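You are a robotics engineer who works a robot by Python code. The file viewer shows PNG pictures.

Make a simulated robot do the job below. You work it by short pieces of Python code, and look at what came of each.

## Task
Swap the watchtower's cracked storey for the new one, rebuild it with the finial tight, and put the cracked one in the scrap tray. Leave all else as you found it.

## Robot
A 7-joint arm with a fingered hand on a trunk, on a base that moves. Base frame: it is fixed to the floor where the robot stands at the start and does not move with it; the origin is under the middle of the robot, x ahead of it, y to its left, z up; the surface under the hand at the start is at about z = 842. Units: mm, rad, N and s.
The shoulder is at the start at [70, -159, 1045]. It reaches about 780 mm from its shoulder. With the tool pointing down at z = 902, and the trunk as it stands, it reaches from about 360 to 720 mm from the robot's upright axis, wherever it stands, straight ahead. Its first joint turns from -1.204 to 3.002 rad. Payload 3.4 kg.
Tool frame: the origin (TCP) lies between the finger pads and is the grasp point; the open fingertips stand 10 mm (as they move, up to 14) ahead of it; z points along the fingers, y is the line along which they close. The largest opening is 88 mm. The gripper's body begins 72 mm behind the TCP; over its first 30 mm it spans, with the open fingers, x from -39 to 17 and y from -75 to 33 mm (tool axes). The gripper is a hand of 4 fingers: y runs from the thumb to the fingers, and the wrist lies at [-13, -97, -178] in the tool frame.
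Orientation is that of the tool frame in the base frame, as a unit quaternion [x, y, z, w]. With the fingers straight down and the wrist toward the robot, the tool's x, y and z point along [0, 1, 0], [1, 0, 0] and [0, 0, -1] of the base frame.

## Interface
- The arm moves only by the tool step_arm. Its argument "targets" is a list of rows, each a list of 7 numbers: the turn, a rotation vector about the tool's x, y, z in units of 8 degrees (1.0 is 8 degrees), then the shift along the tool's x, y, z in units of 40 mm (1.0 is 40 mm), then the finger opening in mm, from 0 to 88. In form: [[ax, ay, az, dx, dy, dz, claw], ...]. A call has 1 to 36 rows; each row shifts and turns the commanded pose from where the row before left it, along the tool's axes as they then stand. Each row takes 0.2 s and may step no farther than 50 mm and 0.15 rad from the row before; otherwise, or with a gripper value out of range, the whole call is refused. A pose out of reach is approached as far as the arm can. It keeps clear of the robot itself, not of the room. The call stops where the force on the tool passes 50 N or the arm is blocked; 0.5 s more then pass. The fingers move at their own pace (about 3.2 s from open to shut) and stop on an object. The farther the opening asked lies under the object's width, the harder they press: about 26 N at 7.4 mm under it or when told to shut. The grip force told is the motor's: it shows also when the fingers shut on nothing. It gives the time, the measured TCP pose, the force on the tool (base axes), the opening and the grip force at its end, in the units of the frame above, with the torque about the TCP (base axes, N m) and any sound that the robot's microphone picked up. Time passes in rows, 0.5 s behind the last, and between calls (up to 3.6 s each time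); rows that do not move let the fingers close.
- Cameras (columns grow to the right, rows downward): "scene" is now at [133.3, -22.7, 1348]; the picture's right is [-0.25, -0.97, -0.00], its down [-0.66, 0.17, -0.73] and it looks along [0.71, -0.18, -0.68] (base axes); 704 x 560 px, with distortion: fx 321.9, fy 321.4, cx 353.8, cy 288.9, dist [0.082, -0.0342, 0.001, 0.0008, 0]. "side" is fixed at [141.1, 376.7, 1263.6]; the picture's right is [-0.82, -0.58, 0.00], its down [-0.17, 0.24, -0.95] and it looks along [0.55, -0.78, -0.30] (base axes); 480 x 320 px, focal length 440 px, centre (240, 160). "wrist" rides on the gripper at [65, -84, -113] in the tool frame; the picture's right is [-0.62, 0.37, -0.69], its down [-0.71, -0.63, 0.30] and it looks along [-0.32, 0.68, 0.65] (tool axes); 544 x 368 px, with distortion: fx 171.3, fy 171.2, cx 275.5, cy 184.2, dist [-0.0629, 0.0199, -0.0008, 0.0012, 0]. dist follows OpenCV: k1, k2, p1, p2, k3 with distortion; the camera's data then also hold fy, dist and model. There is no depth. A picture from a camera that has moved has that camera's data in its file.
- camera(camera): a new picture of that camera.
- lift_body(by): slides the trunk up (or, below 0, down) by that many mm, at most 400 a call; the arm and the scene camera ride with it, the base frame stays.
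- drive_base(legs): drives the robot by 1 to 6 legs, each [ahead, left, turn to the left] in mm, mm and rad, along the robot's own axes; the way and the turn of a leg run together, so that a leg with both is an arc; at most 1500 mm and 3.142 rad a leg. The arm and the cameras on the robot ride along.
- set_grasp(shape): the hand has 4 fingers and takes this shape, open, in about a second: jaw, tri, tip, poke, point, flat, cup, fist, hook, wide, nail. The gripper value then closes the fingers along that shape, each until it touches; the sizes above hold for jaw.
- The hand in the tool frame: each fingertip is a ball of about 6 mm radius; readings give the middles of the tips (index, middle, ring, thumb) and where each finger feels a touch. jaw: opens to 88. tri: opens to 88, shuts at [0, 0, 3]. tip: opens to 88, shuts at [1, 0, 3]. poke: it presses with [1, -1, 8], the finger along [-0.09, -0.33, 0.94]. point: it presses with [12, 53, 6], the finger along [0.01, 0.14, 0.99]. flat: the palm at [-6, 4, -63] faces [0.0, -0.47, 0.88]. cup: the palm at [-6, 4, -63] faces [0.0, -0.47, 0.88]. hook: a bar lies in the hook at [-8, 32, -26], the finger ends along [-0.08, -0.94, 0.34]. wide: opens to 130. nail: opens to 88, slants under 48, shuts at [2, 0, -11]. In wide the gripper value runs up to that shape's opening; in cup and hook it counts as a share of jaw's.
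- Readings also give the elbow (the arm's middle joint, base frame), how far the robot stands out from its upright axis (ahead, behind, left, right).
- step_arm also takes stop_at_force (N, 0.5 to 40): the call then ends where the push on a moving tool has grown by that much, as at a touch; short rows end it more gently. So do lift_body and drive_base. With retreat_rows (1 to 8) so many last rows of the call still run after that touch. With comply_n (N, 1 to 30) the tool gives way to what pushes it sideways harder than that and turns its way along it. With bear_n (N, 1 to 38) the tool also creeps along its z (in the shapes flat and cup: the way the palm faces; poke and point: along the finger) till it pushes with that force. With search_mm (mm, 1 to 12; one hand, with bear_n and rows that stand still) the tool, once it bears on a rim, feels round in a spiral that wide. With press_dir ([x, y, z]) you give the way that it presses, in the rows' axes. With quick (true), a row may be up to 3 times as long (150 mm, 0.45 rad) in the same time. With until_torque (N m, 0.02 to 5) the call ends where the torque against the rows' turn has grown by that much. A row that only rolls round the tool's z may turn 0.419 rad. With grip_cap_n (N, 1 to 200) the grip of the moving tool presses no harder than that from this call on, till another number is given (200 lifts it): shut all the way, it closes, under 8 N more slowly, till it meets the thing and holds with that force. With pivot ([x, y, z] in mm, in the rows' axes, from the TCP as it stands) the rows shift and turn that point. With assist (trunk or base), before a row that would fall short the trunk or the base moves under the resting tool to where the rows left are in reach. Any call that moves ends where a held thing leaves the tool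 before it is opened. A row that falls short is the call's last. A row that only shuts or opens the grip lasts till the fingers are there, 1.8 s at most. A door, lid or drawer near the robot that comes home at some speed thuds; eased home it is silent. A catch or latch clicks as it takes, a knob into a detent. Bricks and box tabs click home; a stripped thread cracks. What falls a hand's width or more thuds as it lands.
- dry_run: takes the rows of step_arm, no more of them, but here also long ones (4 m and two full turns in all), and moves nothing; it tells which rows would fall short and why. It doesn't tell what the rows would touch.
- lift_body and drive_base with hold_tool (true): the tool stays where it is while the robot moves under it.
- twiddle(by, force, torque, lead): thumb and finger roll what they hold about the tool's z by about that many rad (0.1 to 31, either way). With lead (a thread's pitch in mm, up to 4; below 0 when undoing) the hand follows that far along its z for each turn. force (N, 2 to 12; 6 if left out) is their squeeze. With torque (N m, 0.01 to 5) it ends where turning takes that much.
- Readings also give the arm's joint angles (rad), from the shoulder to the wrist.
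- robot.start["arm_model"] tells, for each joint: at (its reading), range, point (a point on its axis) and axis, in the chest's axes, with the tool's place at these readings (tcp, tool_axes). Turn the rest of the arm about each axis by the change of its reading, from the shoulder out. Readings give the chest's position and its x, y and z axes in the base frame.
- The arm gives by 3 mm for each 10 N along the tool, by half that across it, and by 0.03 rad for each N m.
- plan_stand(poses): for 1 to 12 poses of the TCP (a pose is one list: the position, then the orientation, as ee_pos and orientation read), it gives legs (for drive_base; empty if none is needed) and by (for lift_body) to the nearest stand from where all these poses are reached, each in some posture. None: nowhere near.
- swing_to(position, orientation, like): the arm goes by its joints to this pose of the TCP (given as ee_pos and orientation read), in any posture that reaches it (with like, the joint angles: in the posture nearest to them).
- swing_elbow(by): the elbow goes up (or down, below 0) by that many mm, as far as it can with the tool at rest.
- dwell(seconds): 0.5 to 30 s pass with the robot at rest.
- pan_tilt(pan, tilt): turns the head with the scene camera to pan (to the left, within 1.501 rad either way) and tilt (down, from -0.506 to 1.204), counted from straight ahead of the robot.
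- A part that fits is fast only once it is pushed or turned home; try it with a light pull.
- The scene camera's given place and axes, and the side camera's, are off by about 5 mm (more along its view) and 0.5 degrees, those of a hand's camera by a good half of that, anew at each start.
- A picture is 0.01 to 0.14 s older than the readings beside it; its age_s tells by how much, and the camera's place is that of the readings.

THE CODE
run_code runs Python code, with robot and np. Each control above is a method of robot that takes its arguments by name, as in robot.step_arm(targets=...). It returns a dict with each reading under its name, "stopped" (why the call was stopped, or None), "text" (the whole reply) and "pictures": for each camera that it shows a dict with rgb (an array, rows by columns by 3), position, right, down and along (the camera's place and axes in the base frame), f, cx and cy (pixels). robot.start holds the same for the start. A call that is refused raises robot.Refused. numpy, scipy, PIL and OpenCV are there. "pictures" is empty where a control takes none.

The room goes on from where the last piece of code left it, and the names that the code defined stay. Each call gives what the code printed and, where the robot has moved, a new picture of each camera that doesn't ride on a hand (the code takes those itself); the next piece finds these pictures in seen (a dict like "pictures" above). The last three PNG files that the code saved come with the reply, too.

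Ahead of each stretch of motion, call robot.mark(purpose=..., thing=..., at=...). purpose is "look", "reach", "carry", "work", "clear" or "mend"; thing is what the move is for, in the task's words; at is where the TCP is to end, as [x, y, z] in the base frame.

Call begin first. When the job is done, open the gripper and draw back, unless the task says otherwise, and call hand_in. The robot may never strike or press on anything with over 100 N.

Request:
begin()

```text
The code runs in /workdir/runs/start0.
time: 0.0
ee_pos: [537.5, -110.7, 1098.1]
orientation: [0.707, 0.707, 0.001, -0.001]
force: [0.0, 0.3, -0.8]
ft_torque: [0.01, 0.01, -0.01]
opening: 87.3
grip_force: 0.1
shape: jaw
fingertips: [[5.1, 48.7, 1.2], [-9.1, 49.8, 3.1], [-22.9, 50.6, -0.3], [-0.1, -50.3, 0.0]]
joint angles: [2.918, 0.166, 0.272, 1.604, -0.464, -0.756, 0.405]
elbow: [155.0, -196.9, 1304.6]
trunk travel left (down, up): [-667.0, 173.0]
robot x, y, heading: [-2.1, -2.6, -0.002]
stands out: [602.0, 225.0, 226.0, 259.0]
chest position: [-0.9, -0.1, 1044.8]
chest axes: [[1.0, 0.0, -0.0004], [0.0, 1.0, 0.0009], [0.0004, -0.0009, 1.0]]
head pan, tilt: [-0.255, 0.75]
at 0 s; pictures: scene, side
```

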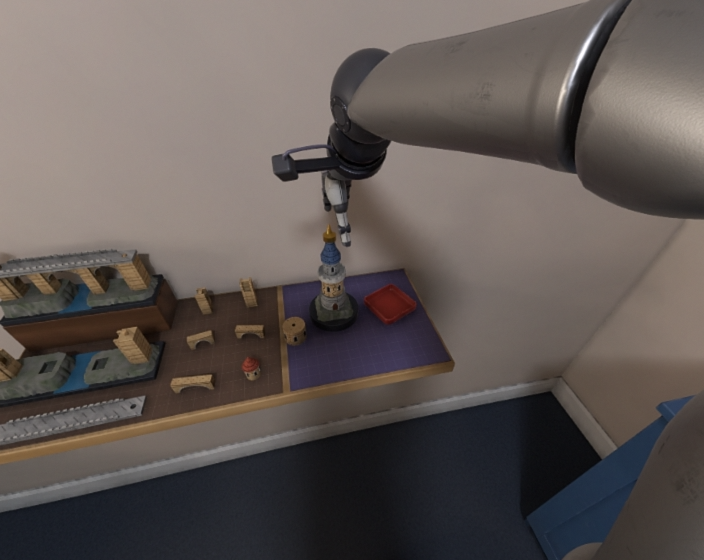

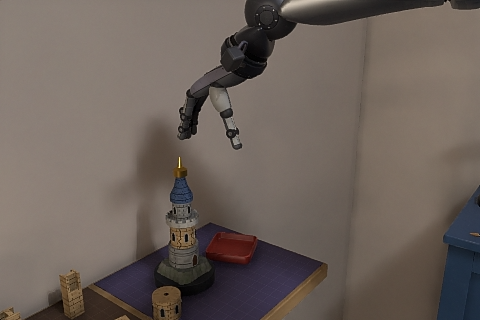

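```python
from PIL import Image
import cv2, json
print(robot.start.keys())
print(robot.start['arm_model'])
def save(img,name,box=None,s=1):
    im=Image.fromarray(img.astype(np.uint8))
    if box: im=im.crop(box)
    if s!=1: im=im.resize((int(im.width*s),int(im.height*s)),Image.BICUBIC)
    im.save(name)
P0=robot.start['pictures']
for k,v in P0.items(): print(k,{a:b for a,b in v.items() if a!='rgb'})
w=robot.camera(camera='wrist')
W0=w['pictures']['wrist']
print({a:b for a,b in W0.items() if a!='rgb'})
save(P0['scene']['rgb'],'a.png',(260,200,460,400),5)
save(P0['side']['rgb'],'b.png',(120,140,300,320),5.5)
save(W0['rgb'],'c.png',None,2)
```

```text
dict_keys(['stopped', 'text', 'time', 'ee_pos', 'orientation', 'force', 'ft_torque', 'opening', 'grip_force', 'shape', 'fingertips', 'joint angles', 'elbow', 'trunk travel left (down, up)', 'robot x, y, heading', 'stands out', 'chest position', 'chest axes', 'head pan, tilt', 'pictures', 'arm_model'])
{'at': [2.91802, 0.16511, 0.27279, 1.60343, -0.46513, -0.75608, 0.40561], 'range': [[-1.15192, 2.96706], [-0.40143, 2.56563], [-2.56563, 2.56563], [0.03491, 2.51327], [-2.86234, 2.86234], [-2.00713, 2.00713], [-3.00197, 3.00197]], 'point': [[69.6, -91.2, 0.4], [69.6, -157.9, 0.4], [87.9, -171.6, 81.2], [157.7, -196.0, 264.7], [252.9, -175.1, 273.2], [440.0, -121.3, 233.1], [473.1, -121.3, 189.2]], 'axis': [[0.0, -1.0, 0.0009], [0.9752, -0.0002, -0.2213], [0.2183, -0.1635, 0.9621], [-0.2277, 0.9501, 0.2132], [0.9413, 0.2708, -0.2014], [0.3152, -0.9186, 0.2383], [0.6021, -0.0004, -0.7984]], 'slides': [False, False, False, False, False, False, False], 'tcp': [536.9, -108.8, 55.3], 'tool_axes': [[-0.0002, 1.0, -0.0007], [1.0, 0.0002, 0.0004], [0.0004, -0.0007, -1.0]]}
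scene {'position': array([ 133.3,  -22.7, 1348. ]), 'right': array([-2.518e-01, -9.678e-01, -7.000e-04]), 'down': array([-0.6605,  0.1724, -0.7308]), 'along': array([ 0.7073, -0.1835, -0.6826]), 'f': 321.9, 'cx': 353.8, 'cy': 288.9, 'fy': 321.4, 'dist': array([ 0.082 , -0.0342,  0.001 ,  0.0008,  0.    ]), 'model': 'radial', 'age_s': 0.054}
wrist {'position': array([ 453.7,  -45.8, 1212.5]), 'right': array([ 0.3675, -0.6207,  0.6926]), 'down': array([-0.6291, -0.7143, -0.3063]), 'along': array([ 0.6849, -0.3232, -0.6531]), 'f': 171.3, 'cx': 275.5, 'cy': 184.2, 'fy': 171.2, 'dist': array([-0.0629,  0.0199, -0.0008,  0.0012,  0.    ]), 'model': 'radial', 'age_s': 0.041}
side {'position': array([ 141.1,  376.7, 1263.6]), 'right': array([-0.8166, -0.5772,  0.    ]), 'down': array([-0.1732,  0.245 , -0.9539]), 'along': array([ 0.5506, -0.779 , -0.3   ]), 'f': 439.6, 'cx': 240.0, 'cy': 160.0, 'age_s': 0.039}
{'position': array([ 453.7,  -45.8, 1212.5]), 'right': array([ 0.3675, -0.6207,  0.6926]), 'down': array([-0.6291, -0.7143, -0.3063]), 'along': array([ 0.6849, -0.3232, -0.6531]), 'f': 171.3, 'cx': 275.5, 'cy': 184.2, 'fy': 171.2, 'dist': array([-0.0629,  0.0199, -0.0008,  0.0012,  0.    ]), 'model': 'radial', 'age_s': 0.041}
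at 0 s; pictures: a.png, b.png, c.png
```

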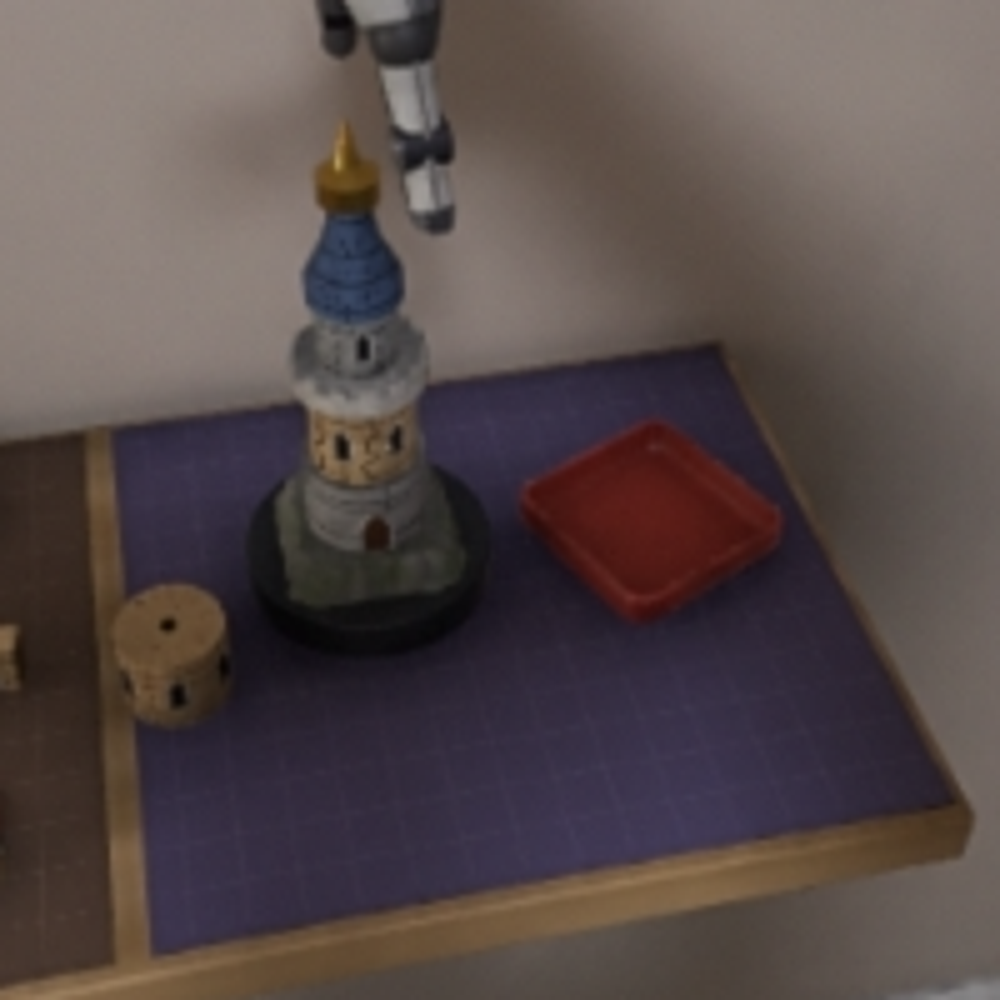

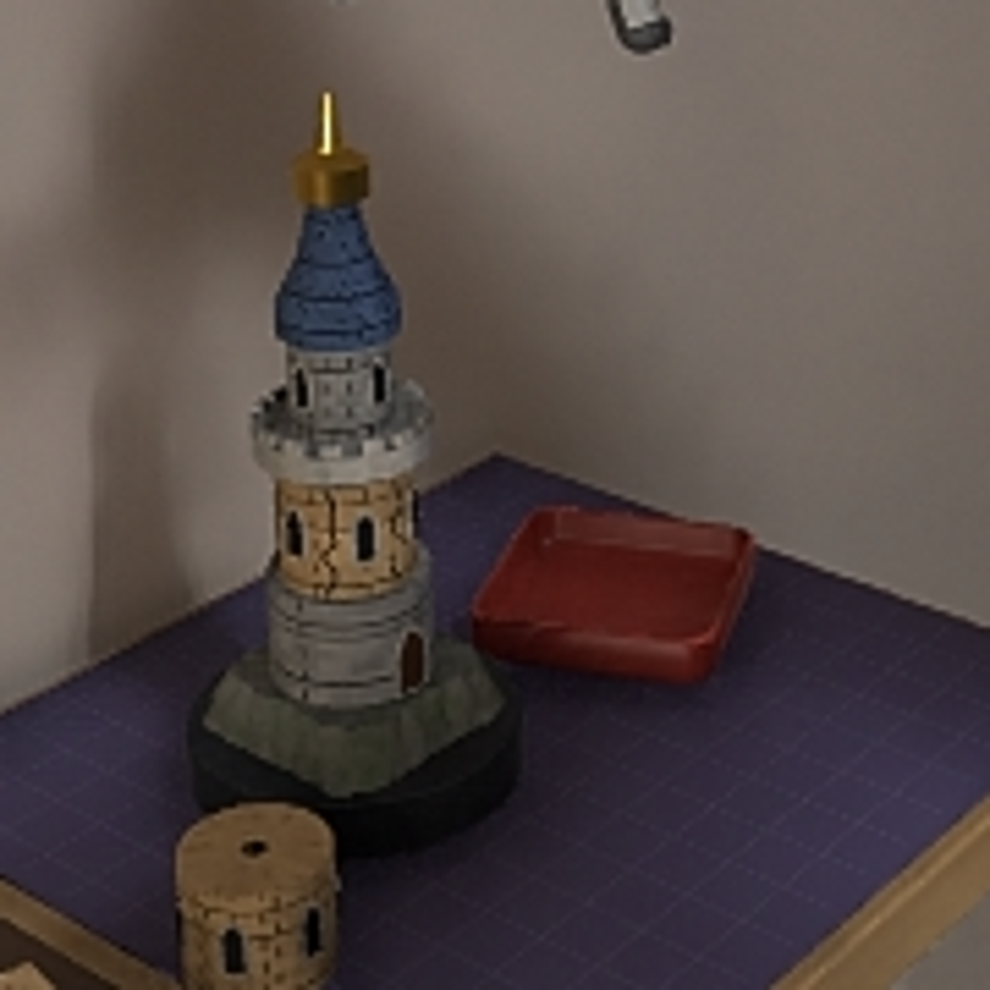

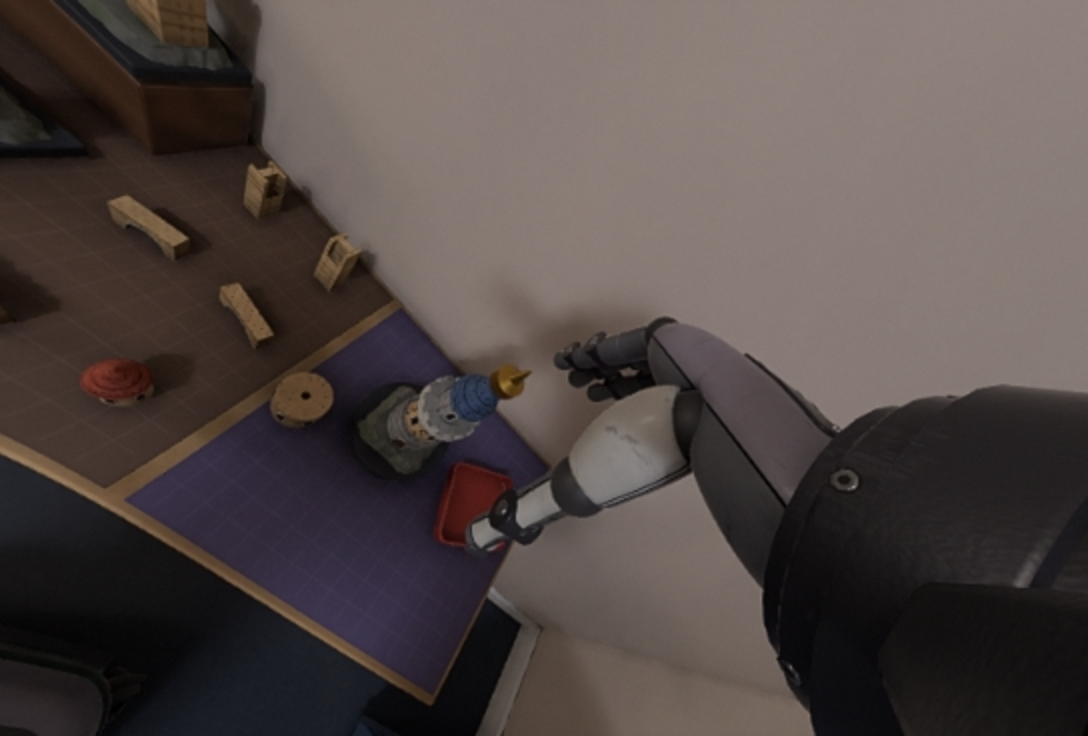

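```python
from scipy.spatial.transform import Rotation as Rot
from scipy.optimize import least_squares
def camR(c):
    R=np.array([c['right'],c['down'],c['along']],float)
    u,s,vt=np.linalg.svd(R); return u@vt
def Kd(c):
    K=np.array([[c['f'],0,c['cx']],[0,c.get('fy',c['f']),c['cy']],[0,0,1.]])
    return K,np.array(c.get('dist',np.zeros(5)),float)
def proj(c,P):
    P=np.atleast_2d(np.array(P,float)); K,d=Kd(c)
    Q=(P-c['position'])@camR(c).T
    return cv2.projectPoints(Q.reshape(-1,1,3),np.zeros(3),np.zeros(3),K,d)[0].reshape(-1,2)
def ray(c,uv):
    K,d=Kd(c)
    n=cv2.undistortPointsIter(np.array(uv,float).reshape(1,1,2),K,d,None,None,(3,100,1e-9)).ravel()
    v=camR(c).T@np.array([n[0],n[1],1]); return v/np.linalg.norm(v)
def onz(c,uv,z):
    v=ray(c,uv); p=np.array(c['position']); return p+v*(z-p[2])/v[2]
def tri(obs):
    A=np.zeros((3,3));b=np.zeros(3)
    for c,uv in obs:
        v=ray(c,uv);M=np.eye(3)-np.outer(v,v);A+=M;b+=M@c['position']
    X=np.linalg.solve(A,b)
    return X.round(1),[ (proj(c,X)[0]-uv).round(1) for c,uv in obs]
S=P0['scene'];D=P0['side']
sa=lambda x,y:(260+x/5-.5,200+y/5-.5)
sb=lambda x,y:(120+x/5.5-.5,140+y/5.5-.5)
sc=lambda x,y:(x/2-.5,y/2-.5)
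print('tip',tri([(S,sa(345,120)),(D,sb(327,92)),(W0,sc(532,372))]))
print('tip',tri([(S,sa(345,120)),(D,sb(327,92))]))
print('hole',tri([(S,sa(168,625)),(D,sb(256,848)),(W0,sc(305,396))]))
print('hole',tri([(S,sa(168,625)),(D,sb(256,848))]))
print('corner',tri([(S,sa(720,345)),(D,sb(497,455))]))
print('thumb',tri([(S,sa(435,218)),(D,sb(644,32))]), np.array(robot.start['ee_pos'])+[-50.3,0,0])
for n,p in dict(c1=(720,345),c2=(955,803),c3=(152,955),c4=(110,428)).items(): print(n,onz(S,sa(*p),842).round(1))
for n,p,q in [('t1',(655,422),(540,508)),('t2',(781,518),(756,530)),('t3',(638,600),(708,645)),('t4',(521,492),(472,612))]:
    print(n,tri([(S,sa(*p)),(D,sb(*q))]))
ims=[robot.camera(camera='side')['pictures']['side']['rgb'].astype(float) for i in range(8)]
print(np.std(ims,0).mean())
Dm=np.mean(ims,0)
save(np.clip(Dm*1.5,0,255),'b.png',(145,150,225,250),11)
ims=[robot.camera(camera='wrist')['pictures']['wrist']['rgb'].astype(float) for i in range(8)]
Wm=np.mean(ims,0)
save(np.clip(Wm*1.5,0,255),'c.png',(125,160,285,280),7)
ims=[robot.camera(camera='scene')['pictures']['scene']['rgb'].astype(float) for i in range(8)]
Sm=np.mean(ims,0)
save(np.clip(Sm*1.5,0,255),'a.png',(275,220,375,350),8)
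```

```text
tip (array([ 594.1, -102.8, 1063.9]), [array([ 2.2, -1.3]), array([1.1, 0.3]), array([-2.9, -3. ])])
tip (array([ 591.3,  -98.3, 1065. ]), [array([-0.2, -0.6]), array([0.4, 0.6])])
hole (array([553.9, -17.8, 879. ]), [array([ 2.9, -1.2]), array([-0. ,  0.8]), array([-2.9, -2. ])])
hole (array([547.3, -12.1, 885.5]), [array([-0.1, -0.3]), array([0.3, 0.3])])
corner (array([ 692. , -292. ,  849.7]), [array([-0.2, -0.7]), array([0.5, 0.6])])
thumb (array([ 485. , -103.3, 1097.9]), [array([-0.4, -1.2]), array([0.7, 1. ])]) [ 487.2 -110.7 1098.1]
c1 [ 698.1 -295.8  842. ]
c2 [ 426.3 -282.7  842. ]
c3 [439.   10.9 842. ]
c4 [7.127e+02 6.000e-01 8.420e+02]
t1 (array([ 624.9, -233.6,  870.7]), [array([-0.2, -0.5]), array([0.4, 0.5])])
t2 (array([ 553.6, -263.6,  871.4]), [array([-0. , -0.1]), array([0.1, 0.1])])
t3 (array([ 526.3, -192.6,  869.3]), [array([0.1, 0.3]), array([-0.2, -0.2])])
t4 (array([ 599.4, -164.9,  868.7]), [array([-0.2, -0.6]), array([0.5, 0.5])])
0.6906851391155955
at 0 s; pictures: b.png, c.png, a.png
```

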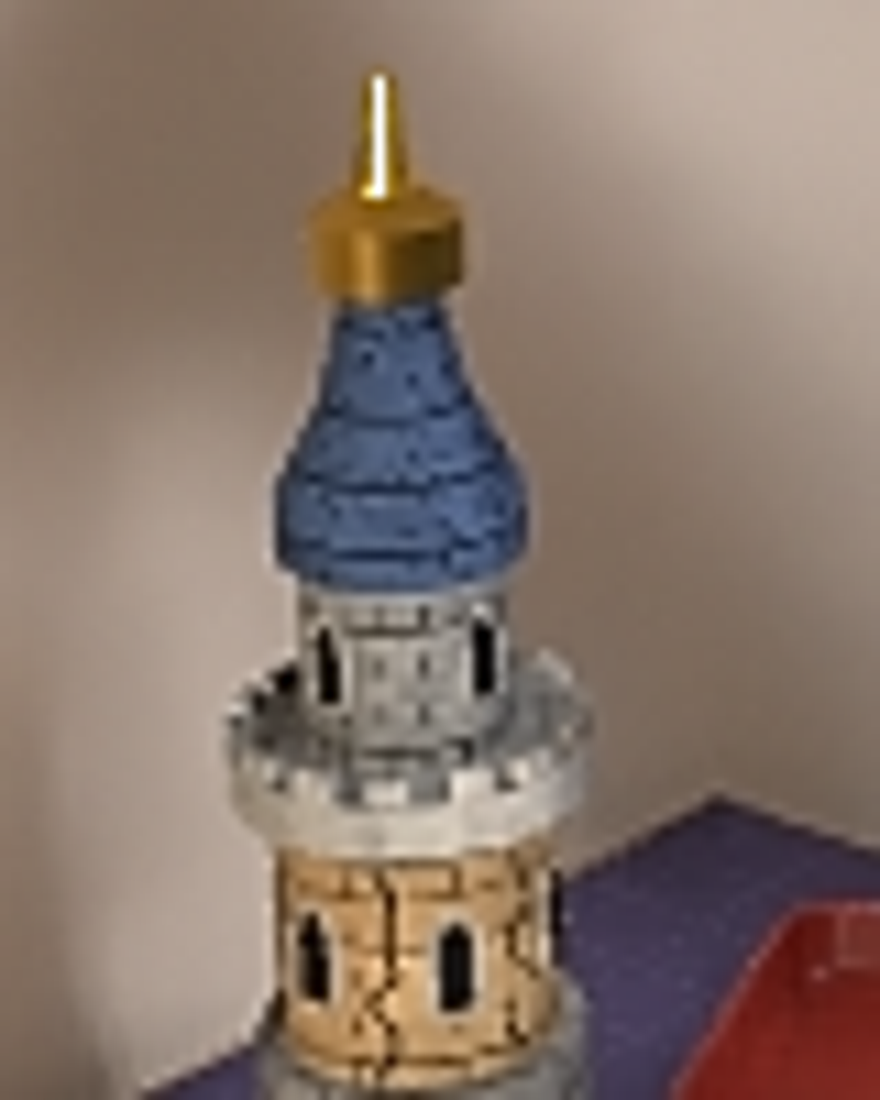

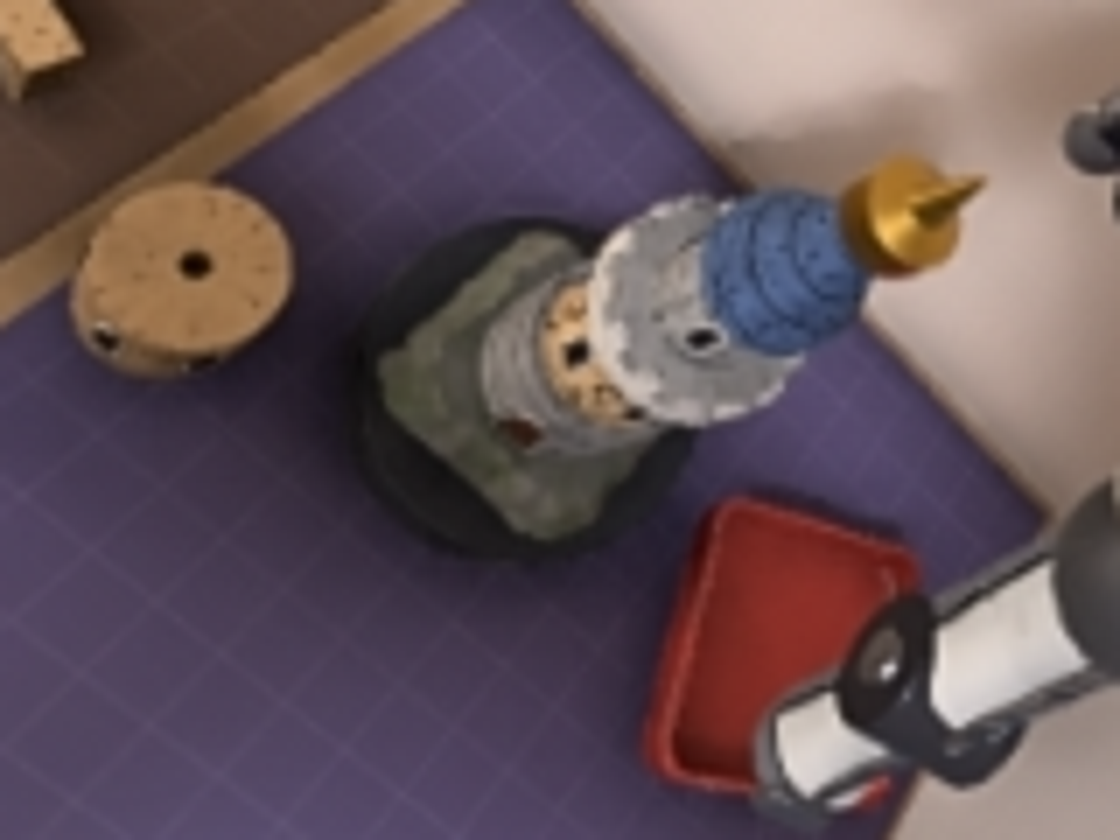

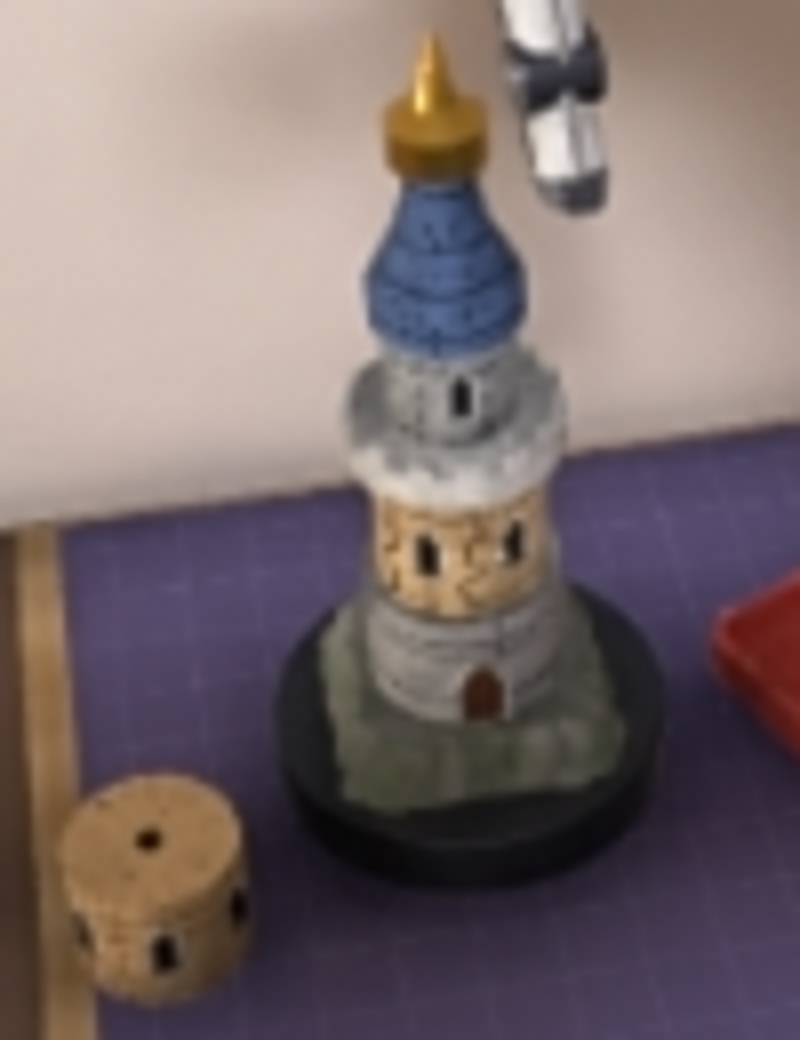

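```python
from PIL import ImageDraw
def zoom(img,box,s,gain=1.4,pts=None,grid=10,lines=None):
    im=Image.fromarray(np.clip(np.asarray(img,float)*gain,0,255).astype(np.uint8)).crop(box)
    im=im.resize((int(im.width*s),int(im.height*s)),Image.BICUBIC)
    d=ImageDraw.Draw(im)
    f=lambda u,v:((u+.5-box[0])*s,(v+.5-box[1])*s)
    if grid:
        for u in range(int(np.ceil(box[0]/grid))*grid,box[2],grid):
            x,_=f(u,0); d.line([x,0,x,6],fill=(255,255,0)); d.text((x-8,7),str(u),fill=(255,255,0))
        for v in range(int(np.ceil(box[1]/grid))*grid,box[3],grid):
            _,y=f(0,v); d.line([0,y,6,y],fill=(255,255,0)); d.text((8,y-5),str(v),fill=(255,255,0))
    if pts is not None:
        for p in pts:
            x,y=f(*p); d.ellipse([x-1.5,y-1.5,x+1.5,y+1.5],fill=(0,255,0))
    if lines is not None:
        for L in lines: d.line([f(*p) for p in L],fill=(0,255,255))
    return im
def mont(ims,name,cols=None):
    cols=cols or len(ims); rows=-(-len(ims)//cols)
    w=max(i.width for i in ims);h=max(i.height for i in ims)
    M=Image.new('RGB',(w*cols,h*rows))
    for k,i in enumerate(ims): M.paste(i,((k%cols)*w,(k//cols)*h))
    M.save(name)
def around(img,c,r,s,**k):
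    u,v=int(round(c[0])),int(round(c[1])); return zoom(img,(u-r,v-r,u+r,v+r),s,**k)
def pose(r): return np.array(r['ee_pos'],float),Rot.from_quat(r['orientation']).as_matrix()
def tipsW(r):
    p,R=pose(r); return p+np.array(r['fingertips'])@R.T
print(w.keys())
T=tipsW(robot.start)
ims=[]
for c,im in((S,Sm),(D,Dm),(W0,Wm)):
    q=proj(c,T); print(q.round(1))
    ims+= [around(im,q[3],16,12,pts=q,grid=5),around(im,q[0],16,12,pts=q,grid=5)]
mont([ims[i] for i in (0,2,4,1,3,5)],'a.png',3)
ims=[around(Sm,p,12,12,grid=5) for p in (sa(720,345),sa(955,803),sa(152,955),sa(110,428))]+[around(Wm,p,12,12,grid=5) for p in (sc(548,468),sc(433,695),sc(126,499),sc(402,308))]+[around(Dm,p,12,12,grid=5) for p in (sb(497,455),(323,263),(94,283))]
mont(ims,'b.png',4)
```

```text
dict_keys(['stopped', 'text', 'taken', 'pictures'])
[[332.4 206.1]
 [341.1 205.8]
 [349.4 202.5]
 [351.1 240.1]]
[[184.2 136.3]
 [189.9 135.5]
 [195.3 131.6]
 [239.1 144.8]]
[[280.8 179.4]
 [287.6 188.5]
 [297.3 195.7]
 [237.9 269.7]]
at 0 s; pictures: a.png, b.png
```

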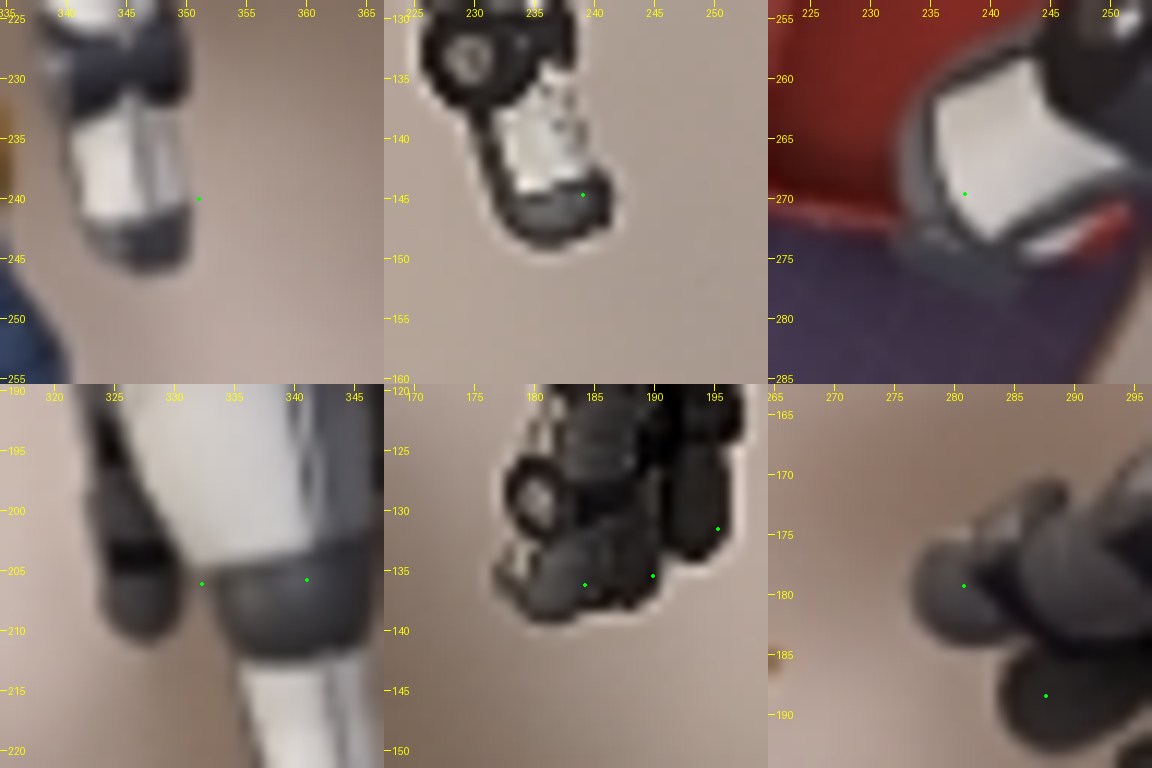

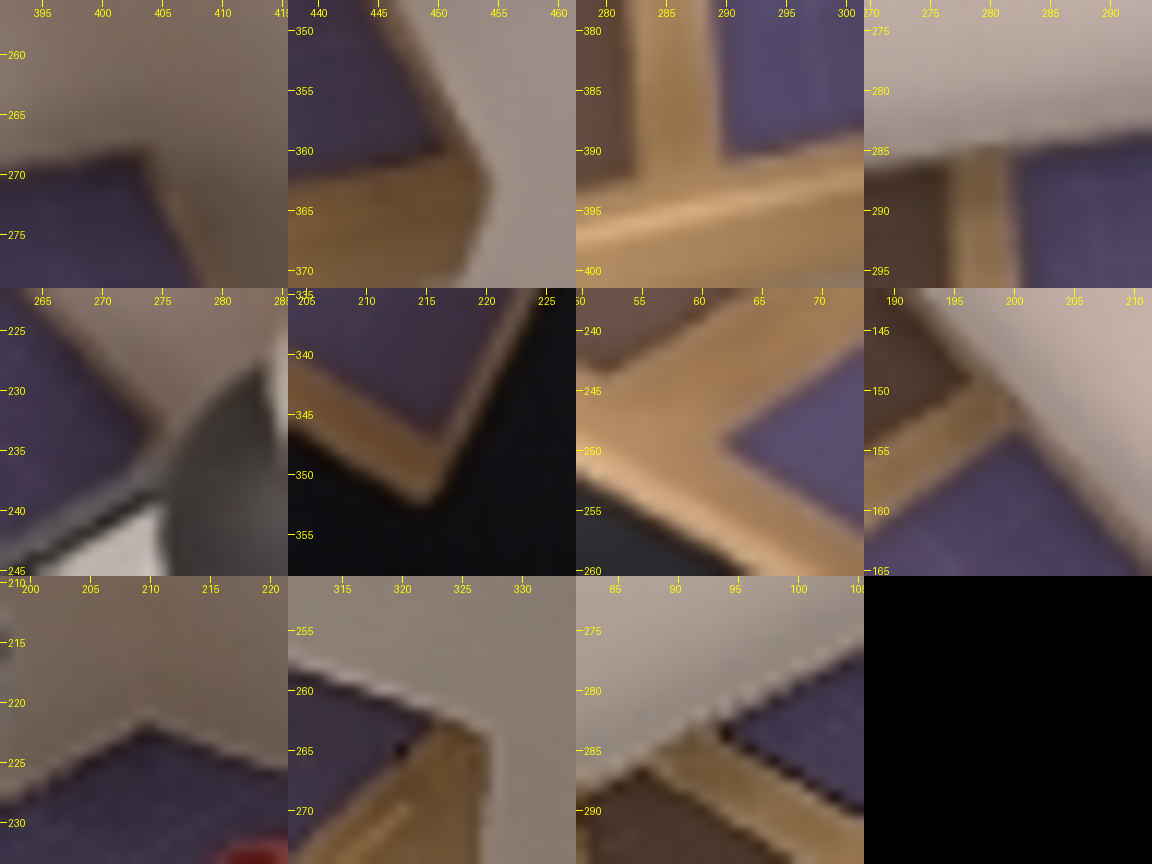

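```python
za=lambda x,y:(275+x/8-.5,220+y/8-.5)
zb=lambda x,y:(145+x/11-.5,150+y/11-.5)
zc=lambda x,y:(125+x/7-.5,160+y/7-.5)
# obs: (camname, camdict, pointname or fixed xyz, uv, sigma)
OBS=[('scene',S,T[0],(327.2,207.6),.5),('scene',S,T[3],(346.4,242.0),.8),
('side',D,T[0],(181.6,135.6),.6),('side',D,T[1],(187.2,134.8),.7),('side',D,T[2],(193,130.8),.7),('side',D,T[3],(236.5,144.5),.8),
('wrist',W0,T[0],(281,179.7),.5),('wrist',W0,T[1],(288.2,188.4),.5),('wrist',W0,T[3],(238.8,270),1.2),
('scene',S,'c1',(403,268.7),.6),('scene',S,'c2',(450.7,360),.5),('scene',S,'c3',(289.6,391.2),.4),('scene',S,'c4',(281.8,285.3),.5),
('wrist',W0,'c1',(274,234),.7),('wrist',W0,'c2',(216,347.3),.5),('wrist',W0,'c3',(61.5,249.2),.4),('wrist',W0,'c4',(200.2,153.2),.4),
('side',D,'c1',(209.8,222),.5),('side',D,'c2',(323,262.3),.5),('side',D,'c4',(92.7,283.3),.5),
('scene',S,'tip',za(431,34),.6),('side',D,'tip',zb(379,72),.5),('wrist',W0,'tip',zc(984,181),.6),
('scene',S,'hole',za(149,839),.3),('side',D,'hole',sb(256,848),.4),('wrist',W0,'hole',zc(196,264),.3)]
CAMS=['scene','side','wrist']
CAL={k:np.zeros(6) for k in CAMS}
def fix(c,name,x=None):
    x=CAL[name] if x is None else x
    R=camR(c); c2=dict(c); c2['position']=np.array(c['position'])+R.T@x[:3]
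    R2=Rot.from_rotvec(x[3:]).as_matrix()@R
    c2['right'],c2['down'],c2['along']=R2; return c2
PT={'c1':[698,-296,842],'c2':[426,-283,842],'c3':[439,11,842],'c4':[712,0,842],'tip':[594,-103,1064],'hole':[553,-18,880]}
def bundle(verbose=True):
    names=list(PT)
    def res(x):
        cal={k:x[6*i:6*i+6] for i,k in enumerate(CAMS)}
        pts={n:x[18+3*i:21+3*i] for i,n in enumerate(names)}
        r=[]
        for cn,c,p,uv,s in OBS:
            X=pts[p] if isinstance(p,str) else p
            r+=list((proj(fix(c,cn,cal[cn]),X)[0]-uv)/s)
        for k in CAMS:
            m=.55 if k=='wrist' else 1
            r+=list(cal[k]/(m*np.array([4,4,6,.007,.007,.007])))
        zs=np.array([pts[n][2] for n in('c1','c2','c3','c4')])
        r+=list((zs-zs.mean())/.3)+[(zs.mean()-842)/2]
        return np.array(r)
    x0=np.concatenate([CAL[k] for k in CAMS]+[np.array(PT[n],float) for n in names])
    s=least_squares(res,x0,x_scale='jac')
    C=np.linalg.inv(s.jac.T@s.jac); sd=np.sqrt(np.diag(C))
    for i,k in enumerate(CAMS):
        CAL[k]=s.x[6*i:6*i+6]
        if verbose: print(k,CAL[k][:3].round(1),np.degrees(CAL[k][3:]).round(2))
    for i,n in enumerate(names):
        PT[n]=s.x[18+3*i:21+3*i]
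        if verbose: print(n,PT[n].round(1),sd[18+3*i:21+3*i].round(1))
    print('cost',2*s.cost,len(s.fun)-len(x0)); return s
s=bundle()
print(s.fun[:2*len(OBS)].reshape(-1,2).round(1).tolist())
```

```text
scene [ 3.4 -2.   2.2] [-0.09 -0.5   0.06]
side [ 1.6 -2.   6.1] [ 0.26 -0.11 -0.17]
wrist [-0.2 -0.6 -2.1] [ 0.09  0.06 -0.03]
c1 [ 700.1 -306.   842.1] [2.2 2.2 1.6]
c2 [ 427.1 -293.2  842.1] [1.3 1.8 1.6]
c3 [440.3   1.8 842. ] [1.2 1.1 1.6]
c4 [713.6 -10.2 842.1] [1.9 1.1 1.6]
tip [ 595.4 -107.5 1062.3] [1.4 0.9 1.1]
hole [553.8 -21.9 879.5] [1.1 0.9 1.5]
cost 15.473420164032758 39
[[0.2, -0.1], [-0.8, -0.2], [0.1, -0.1], [0.3, -0.1], [-0.2, -0.1], [0.6, -0.6], [0.3, 0.1], [-0.6, 0.6], [0.3, -1.0], [-0.1, -0.0], [0.3, 0.7], [0.5, -0.8], [-0.6, -0.0], [0.4, -0.6], [0.2, 0.2], [-0.5, -0.1], [0.8, -0.1], [0.4, 0.4], [-0.8, -0.0], [0.5, 0.8], [0.1, -0.0], [0.2, 0.1], [0.0, -0.2], [0.1, 0.4], [-0.6, -0.4], [-0.0, 0.2]]
at 0 s; pictures: none, as the robot has not moved
```

```python
Sc,Dc,Wc=fix(S,'scene'),fix(D,'side'),fix(W0,'wrist')
AX=PT['tip'][:2].copy()
def sil(c,uv,ax=None):
    ax=AX if ax is None else ax
    v=ray(c,uv);p=c['position']
    t=((ax-p[:2])@v[:2])/(v[:2]@v[:2]);X=p+t*v
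    n=np.array([v[1],-v[0]]);n/=np.linalg.norm(n)
    return round(float((X[:2]-ax)@n),1),round(float(X[2]),1)
def front(c,uv,r,ax=None):
    ax=AX if ax is None else ax
    v=ray(c,uv);p=c['position']
    t=((ax-p[:2])@v[:2])/(v[:2]@v[:2]) - r/np.linalg.norm(v[:2]); return round(float((p+t*v)[2]),1)
for n,a,b in [('spike base',(352,195),(412,192)),('fin top',(305,220),(463,212)),('fin bot',(310,280),(467,268)),('roof top',(336,310),(445,303)),('roof mid',(316,400),(476,392)),('roof sh',(277,490),(526,478)),('roof bot',(277,550),(530,535)),('upper',(297,620),(510,610)),('upper low',(303,715),(513,705)),('gal top',(226,735),(595,715)),('gal bot',(232,800),(590,780)),('cr top',(277,860),(553,850)),('cr bot',(286,1040),(565,1020))]:
    print(n,sil(Dc,zb(*a)),sil(Dc,zb(*b)))
for n,a,r in [('fin top',(385,240),11.5),('fin bot',(388,303),11.5),('roof bot',(405,592),19),('upper bot',(410,768),16),('gal top',(410,785),28),('gal bot',(415,860),27),('cr bot',(425,1092),22)]:
    print(n,front(Dc,zb(*a),r))
for n,a,b in [('gr top',(268,590),(432,575)),('gr bot',(272,675),(434,660)),('base',(188,740),(523,720))]:
    print(n,sil(Dc,sb(*a)),sil(Dc,sb(*b)))
print('new',sil(Dc,sb(175,860),PT['hole'][:2]),sil(Dc,sb(336,845),PT['hole'][:2]))
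def circ(c,ax,z,r):
    a=np.linspace(0,2*np.pi,49); return proj(c,np.c_[ax[0]+r*np.cos(a),ax[1]+r*np.sin(a),np.full(49,z)])
```

```text
spike base (-4.7, 1044.3) (3.7, 1044.3)
fin top (-11.5, 1041.0) (10.8, 1041.0)
fin bot (-11.2, 1031.9) (11.0, 1032.5)
roof top (-7.8, 1027.1) (7.7, 1027.4)
roof mid (-11.3, 1013.6) (11.6, 1013.5)
roof sh (-17.5, 1000.2) (18.3, 999.9)
roof bot (-18.0, 990.9) (18.5, 991.0)
upper (-15.6, 979.7) (15.2, 979.2)
upper low (-15.5, 964.5) (15.1, 964.0)
gal top (-26.8, 962.4) (27.1, 961.9)
gal bot (-26.5, 951.9) (26.0, 951.4)
cr top (-20.4, 941.6) (20.2, 940.2)
cr bot (-20.6, 911.8) (21.0, 911.9)
fin top 1041.3
fin bot 1031.9
roof bot 991.0
upper bot 962.3
gal top 965.3
gal bot 953.0
cr bot 913.2
gr top (-24.5, 907.3) (24.5, 908.3)
gr bot (-24.8, 878.4) (24.2, 879.3)
base (-51.0, 860.2) (51.0, 857.8)
new (-21.0, 878.9) (21.5, 877.8)
at 0 s; pictures: none, as the robot has not moved
```

```python
from scipy.spatial.transform import Slerp
RD=np.array([[0,1,0],[1,0,0],[0,0,-1.]]).T
def tiltR(t,yaw=0): return Rot.from_euler('z',yaw,degrees=True).as_matrix()@Rot.from_euler('x',t,degrees=True).as_matrix()@RD
ST={'r':robot.start}
def show(r,extra=()):
    ST['r']=r
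    p,R=pose(r)
    print('t',r['time'],'stopped',r['stopped'],'pos',p,'rot',np.degrees(Rot.from_matrix(R@RD.T).as_rotvec()).round(1),'F',r['force'],'T',r['ft_torque'],'open',r['opening'],'grip',r['grip_force'])
    print('  tips',r['fingertips'],{k:v for k,v in r.items() if k not in robot.start})
    return r
def mkrows(p,R,way,claw,v=30,w=0.12,blend=15,ease=True,claw0=None,nmin=1):
    # way: list of (pos,R); corners rounded; returns rows
    Ps=[np.array(p,float)]+[np.array(a,float) for a,b in way]; Rs=[R]
    for a,b in way: Rs.append(Rs[-1] if b is None else b)
    L=[max(np.linalg.norm(Ps[i+1]-Ps[i])/v,Rot.from_matrix(Rs[i].T@Rs[i+1]).magnitude()/w,1e-6) for i in range(len(way))]
    s=np.r_[0,np.cumsum(L)]; tot=s[-1]
    sl=Slerp(s,Rot.from_matrix(np.array(Rs))); Pa=np.array(Ps)
    lin=lambda u:np.array([np.interp(u,s,Pa[:,k]) for k in range(3)])
    def P(u):
        for i in range(1,len(s)-1):
            b=min(blend/v,L[i-1]/2,L[i]/2)
            if b>0 and abs(u-s[i])<b:
                t=(u-s[i]+b)/(2*b); return (1-t)**2*lin(s[i]-b)+2*t*(1-t)*Pa[i]+t*t*lin(s[i]+b)
        return lin(u)
    n=max(nmin,int(np.ceil(tot+(1.9 if ease else 0))))
    wt=np.ones(n)
    if ease:
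        for k,f in enumerate((.35,.7)):
            if k<n: wt[k]=min(wt[k],f); wt[n-1-k]=min(wt[n-1-k],f)
    us=np.minimum(np.cumsum(wt)/wt.sum()*tot,tot)
    rows=[];pc,Rc=Ps[0],R
    for k,u in enumerate(us):
        pn,Rn=P(u),sl(u).as_matrix()
        c=claw(pn,k) if callable(claw) else claw
        rows.append([float(x) for x in np.r_[Rot.from_matrix(Rc.T@Rn).as_rotvec()/np.radians(8),Rc.T@(pn-pc)/40,c]])
        pc,Rc=pn,Rn
    return rows
def go(way,claw,v=30,w=0.12,blend=15,ease=True,pre=(),post=(),nmin=1,**kw):
    p,R=pose(ST['r'])
    rows=list(pre)+mkrows(p,R,way,claw,v,w,blend,ease,nmin=nmin)+list(post)
    return show(robot.step_arm(targets=rows,**kw))
def dry(way,claw=50):
    p,R=pose(ST['r']);rows=[]
    for a,b in way:
        b=R if b is None else b; a=np.array(a,float)
        rows.append([float(x) for x in np.r_[Rot.from_matrix(R.T@b).as_rotvec()/np.radians(8),R.T@(a-p)/40,claw]]);p,R=a,b
    print(robot.dry_run(targets=rows)['text'])
def still(claw,n=1): return [[0,0,0,0,0,0,claw]]*n
def pic(name,n=5):
    cs=[robot.camera(camera=name)['pictures'][name] for i in range(n)]
    c=dict(cs[-1]); c['rgb']=np.mean([x['rgb'].astype(float) for x in cs],0); return c
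dry([((595,-108,1075),RD),((595,-108,1040),RD),((595,-108,1075),RD),((480,-70,1040),RD),((480,-70,851),RD),((595,-108,1070),RD),((595,-108,1000),RD),((595,-108,1070),tiltR(35)),((595,-108,935),tiltR(35)),((595,-108,1095),tiltR(35)),((580,-222,1050),tiltR(35)),((580,-222,875),tiltR(35)),((480,-200,870),tiltR(35)),((554,-22,870),tiltR(35,-50))])
robot.mark(purpose='reach',thing='finial',at=[595.4,-108.5,1039.5])
show(robot.set_grasp(shape='tip'))
r=go([((595.4,-108.5,1078),RD)],50,v=22)
W1=pic('wrist');D1=pic('side');S1=pic('scene');r1=r
q=proj(fix(W1,'wrist'),np.vstack([tipsW(r),PT['tip'],PT['hole']]))
zoom(W1['rgb'],(130,150,330,310),5.5,pts=q,lines=[circ(fix(W1,'wrist'),AX,1041.5,11)]).save('a.png')
print(r['text'])
```

```text
every row is in reach
fingertips at the last pose, as now bent (base frame): [[589.0, -56.0, 872.0], [582.0, -64.0, 864.0], [572.0, -72.0, 858.0], [522.0, 17.0, 870.0]]
t 0.9 stopped None pos [ 537.2 -110.5 1098.6] rot [0.2 0.  0. ] F [0.4, 0.0, 1.4] T [0.0, 0.01, 0.01] open 88.3 grip 0.1
  tips [[-0.2, 48.9, 1.0], [-8.5, -2.9, -34.9], [-20.5, -5.8, -43.7], [-0.1, -50.3, 0.0]] {}
t 3.2 stopped None pos [ 596.8 -108.2 1079.3] rot [0.2 0.1 0. ] F [0.0, -0.2, 0.4] T [0.01, 0.01, 0.03] open 47.7 grip 0.0
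  tips [[0.0, 30.8, 3.3], [-8.1, -2.5, -40.8], [-20.6, -6.2, -47.4], [-0.1, -33.2, 1.9]] {"joints allow a turn about the tool's z of": [0.873, -1.396]}
time: 3.2
ee_pos: [596.8, -108.2, 1079.3]
orientation: [0.707, 0.707, 0.001, -0.002]
force: [0.0, -0.2, 0.4]
ft_torque: [0.01, 0.01, 0.03]
opening: 47.7
grip_force: 0.0
shape: tip
fingertips: [[0.0, 30.8, 3.3], [-8.1, -2.5, -40.8], [-20.6, -6.2, -47.4], [-0.1, -33.2, 1.9]]
joint angles: [2.7, 0.129, 0.283, 1.365, -0.454, -0.766, 0.361]
elbow: [209.5, -186.5, 1285.8]
joints allow a turn about the tool's z of: [0.873, -1.396]
trunk travel left (down, up): [-667.0, 173.0]
robot x, y, heading: [-2.1, -2.6, -0.002]
stands out: [643.0, 225.0, 226.0, 248.0]
chest position: [-0.6, -0.1, 1044.8]
chest axes: [[1.0, 0.0, -0.0006], [0.0, 1.0, 0.0008], [0.0006, -0.0008, 1.0]]
head pan, tilt: [-0.255, 0.75]
at 3 s; pictures: scene, side, a.png
```

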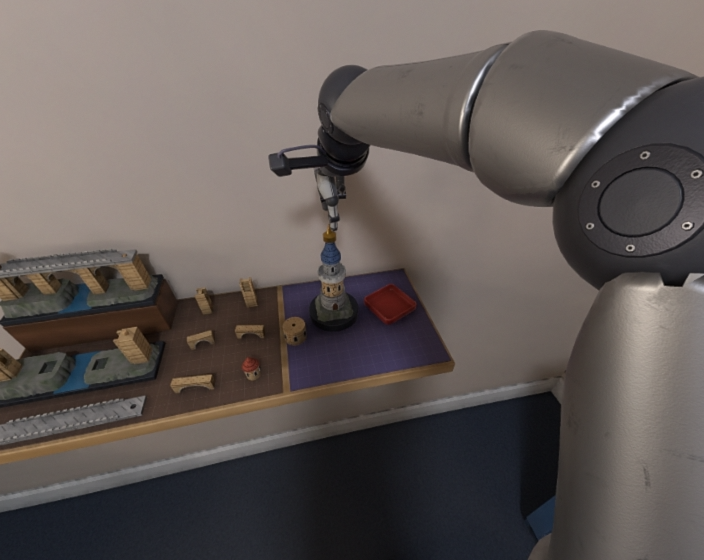

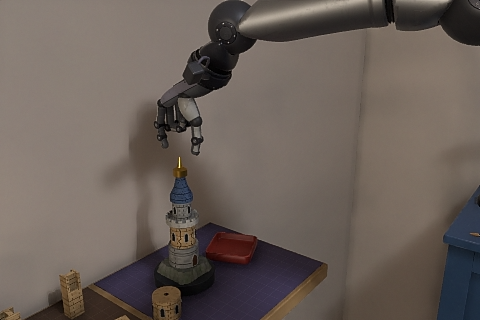

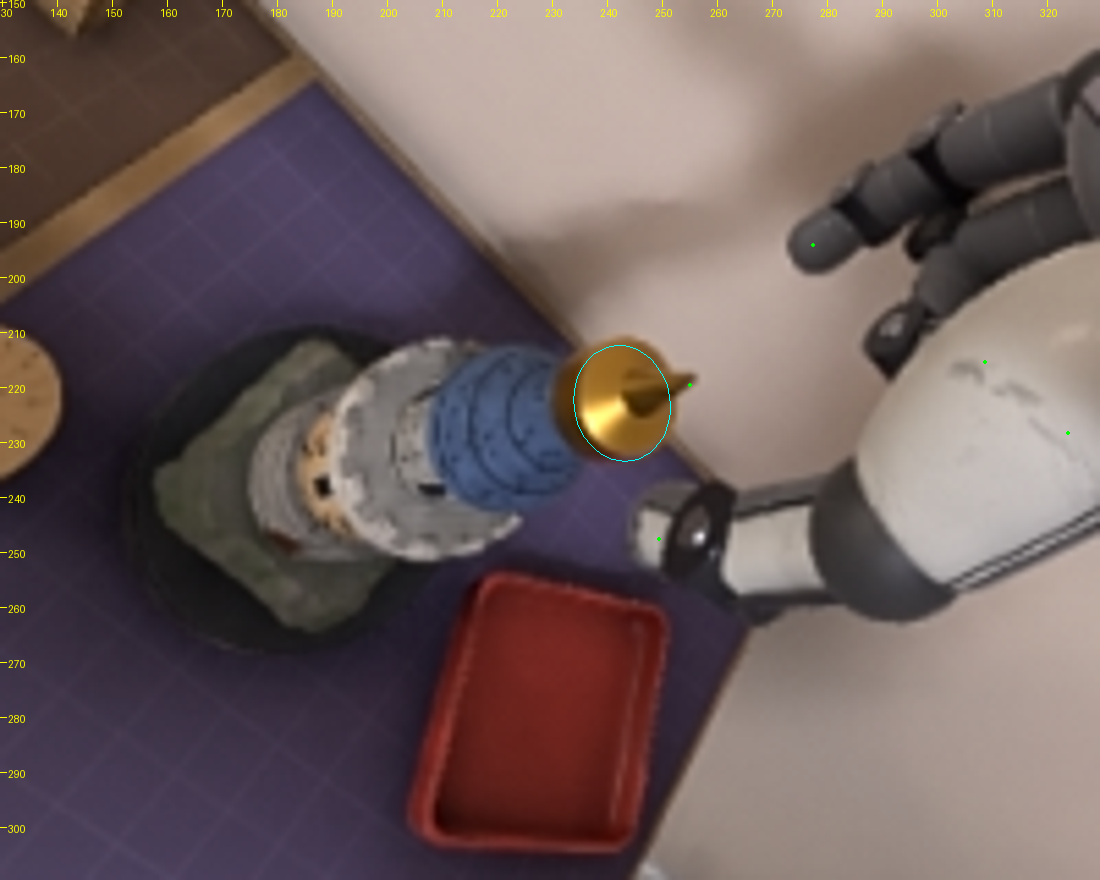

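```python
T1=tipsW(r1)
ims=[]
qs=proj(fix(S1,'scene'),np.vstack([T1,PT['tip']])); qd=proj(fix(D1,'side'),np.vstack([T1,PT['tip']])); qw=proj(fix(W1,'wrist'),np.vstack([T1,PT['tip'],PT['hole'],PT['c2'],PT['c3'],PT['c4']]))
print(qs.round(1),qd.round(1),qw.round(1))
ims=[around(S1['rgb'],qs[3],12,12,pts=qs,grid=5),around(D1['rgb'],qd[0],12,12,pts=qd,grid=5),around(D1['rgb'],qd[3],12,12,pts=qd,grid=5),around(W1['rgb'],qw[0],12,12,pts=qw,grid=5)]+[around(W1['rgb'],qw[i],12,12,pts=qw,grid=5) for i in (4,5,7,8)]
mont(ims,'a.png',4)
```

```text
[[324.5 206.8]
 [332.4 190.3]
 [340.8 186.4]
 [332.6 225.8]
 [328.4 223.7]] [[163.8 144.3]
 [181.9 118.6]
 [189.  113.2]
 [194.7 149.9]
 [179.1 156.1]] [[277.2 194. ]
 [308.5 215.3]
 [323.7 228.2]
 [249.4 247.5]
 [255.  219.4]
 [122.4 223.3]
 [200.2 400.3]
 [-33.1 309.6]
 [187.1 164.1]]
at 3 s; pictures: a.png
```

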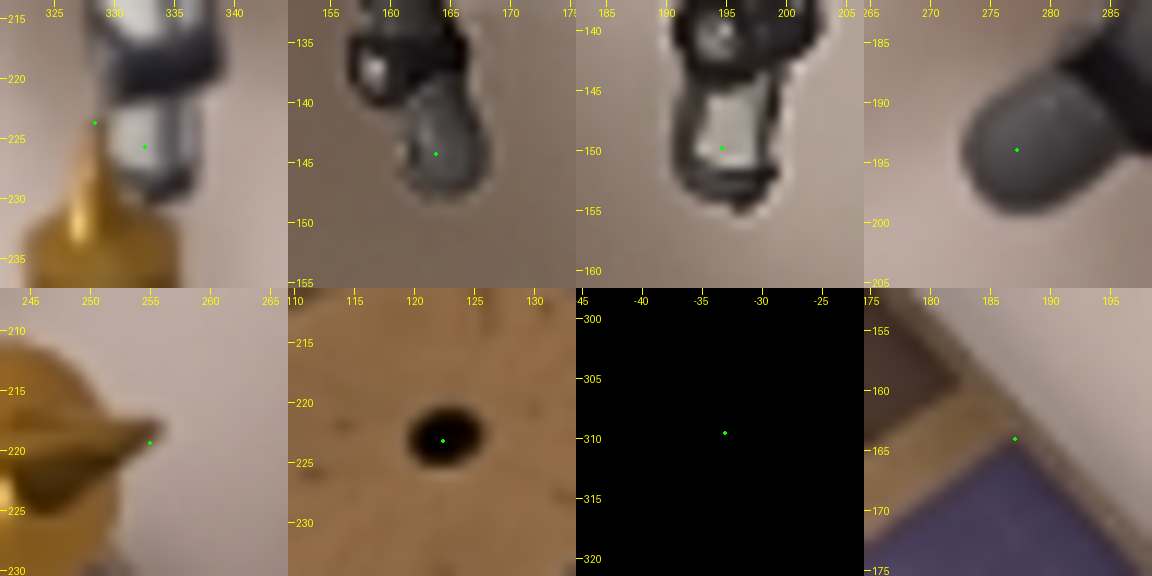

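```python
OBS+=[('scene',S1,T1[3],(333,226.3),.8),('side',D1,T1[0],(164.4,145),.5),('side',D1,T1[3],(194.8,150.2),.7),('wrist',W1,T1[0],(277.6,194.3),.4),('wrist',W1,'tip',(255.7,218.2),.5),('wrist',W1,'hole',(122.6,222.8),.3),('wrist',W1,'c4',(187.2,163.7),.4)]
s=bundle()
AX=PT['tip'][:2].copy()
r=go([((AX[0]+0.8,AX[1]-0.3,1039.3),RD)],38,v=15)
W2=pic('wrist');D2=pic('side');r2=r
q=proj(fix(W2,'wrist'),np.vstack([tipsW(r),PT['tip'],PT['hole']]))
mont([zoom(W2['rgb'],(220,170,320,260),6,pts=q,lines=[circ(fix(W2,'wrist'),AX,1041.5,11)]),zoom(D2['rgb'],(150,140,210,200),9)],'a.png')
```

```text
scene [ 3.9 -1.8  1.2] [-0.12 -0.44  0.04]
side [ 2.  -1.7  3.8] [ 0.23 -0.07 -0.23]
wrist [-0.5 -0.6 -2.7] [ 0.02  0.02 -0.04]
c1 [ 700.8 -306.   841.8] [2.1 2.1 1.5]
c2 [ 427.1 -293.1  841.8] [1.3 1.8 1.5]
c3 [440.3   2.2 841.7] [1.2 1.1 1.5]
c4 [714.5  -9.5 841.8] [1.6 1.  1.5]
tip [ 596.5 -107.5 1062. ] [1.  0.7 1. ]
hole [554.2 -21.3 879. ] [1.  0.8 1.3]
cost 22.38335940270231 53
t 4.7 stopped None pos [ 595.9 -108.3 1040. ] rot [-0.3  0.2  0.2] F [-0.3, 0.3, 0.4] T [0.01, 0.0, 0.01] open 38.9 grip 0.1
  tips [[0.1, 24.2, 2.7], [-7.9, -2.9, -39.8], [-21.1, -5.5, -45.7], [0.0, -24.8, 1.7]] {"joints allow a turn about the tool's z of": [0.698, -1.571]}
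at 5 s; pictures: scene, side, a.png
```

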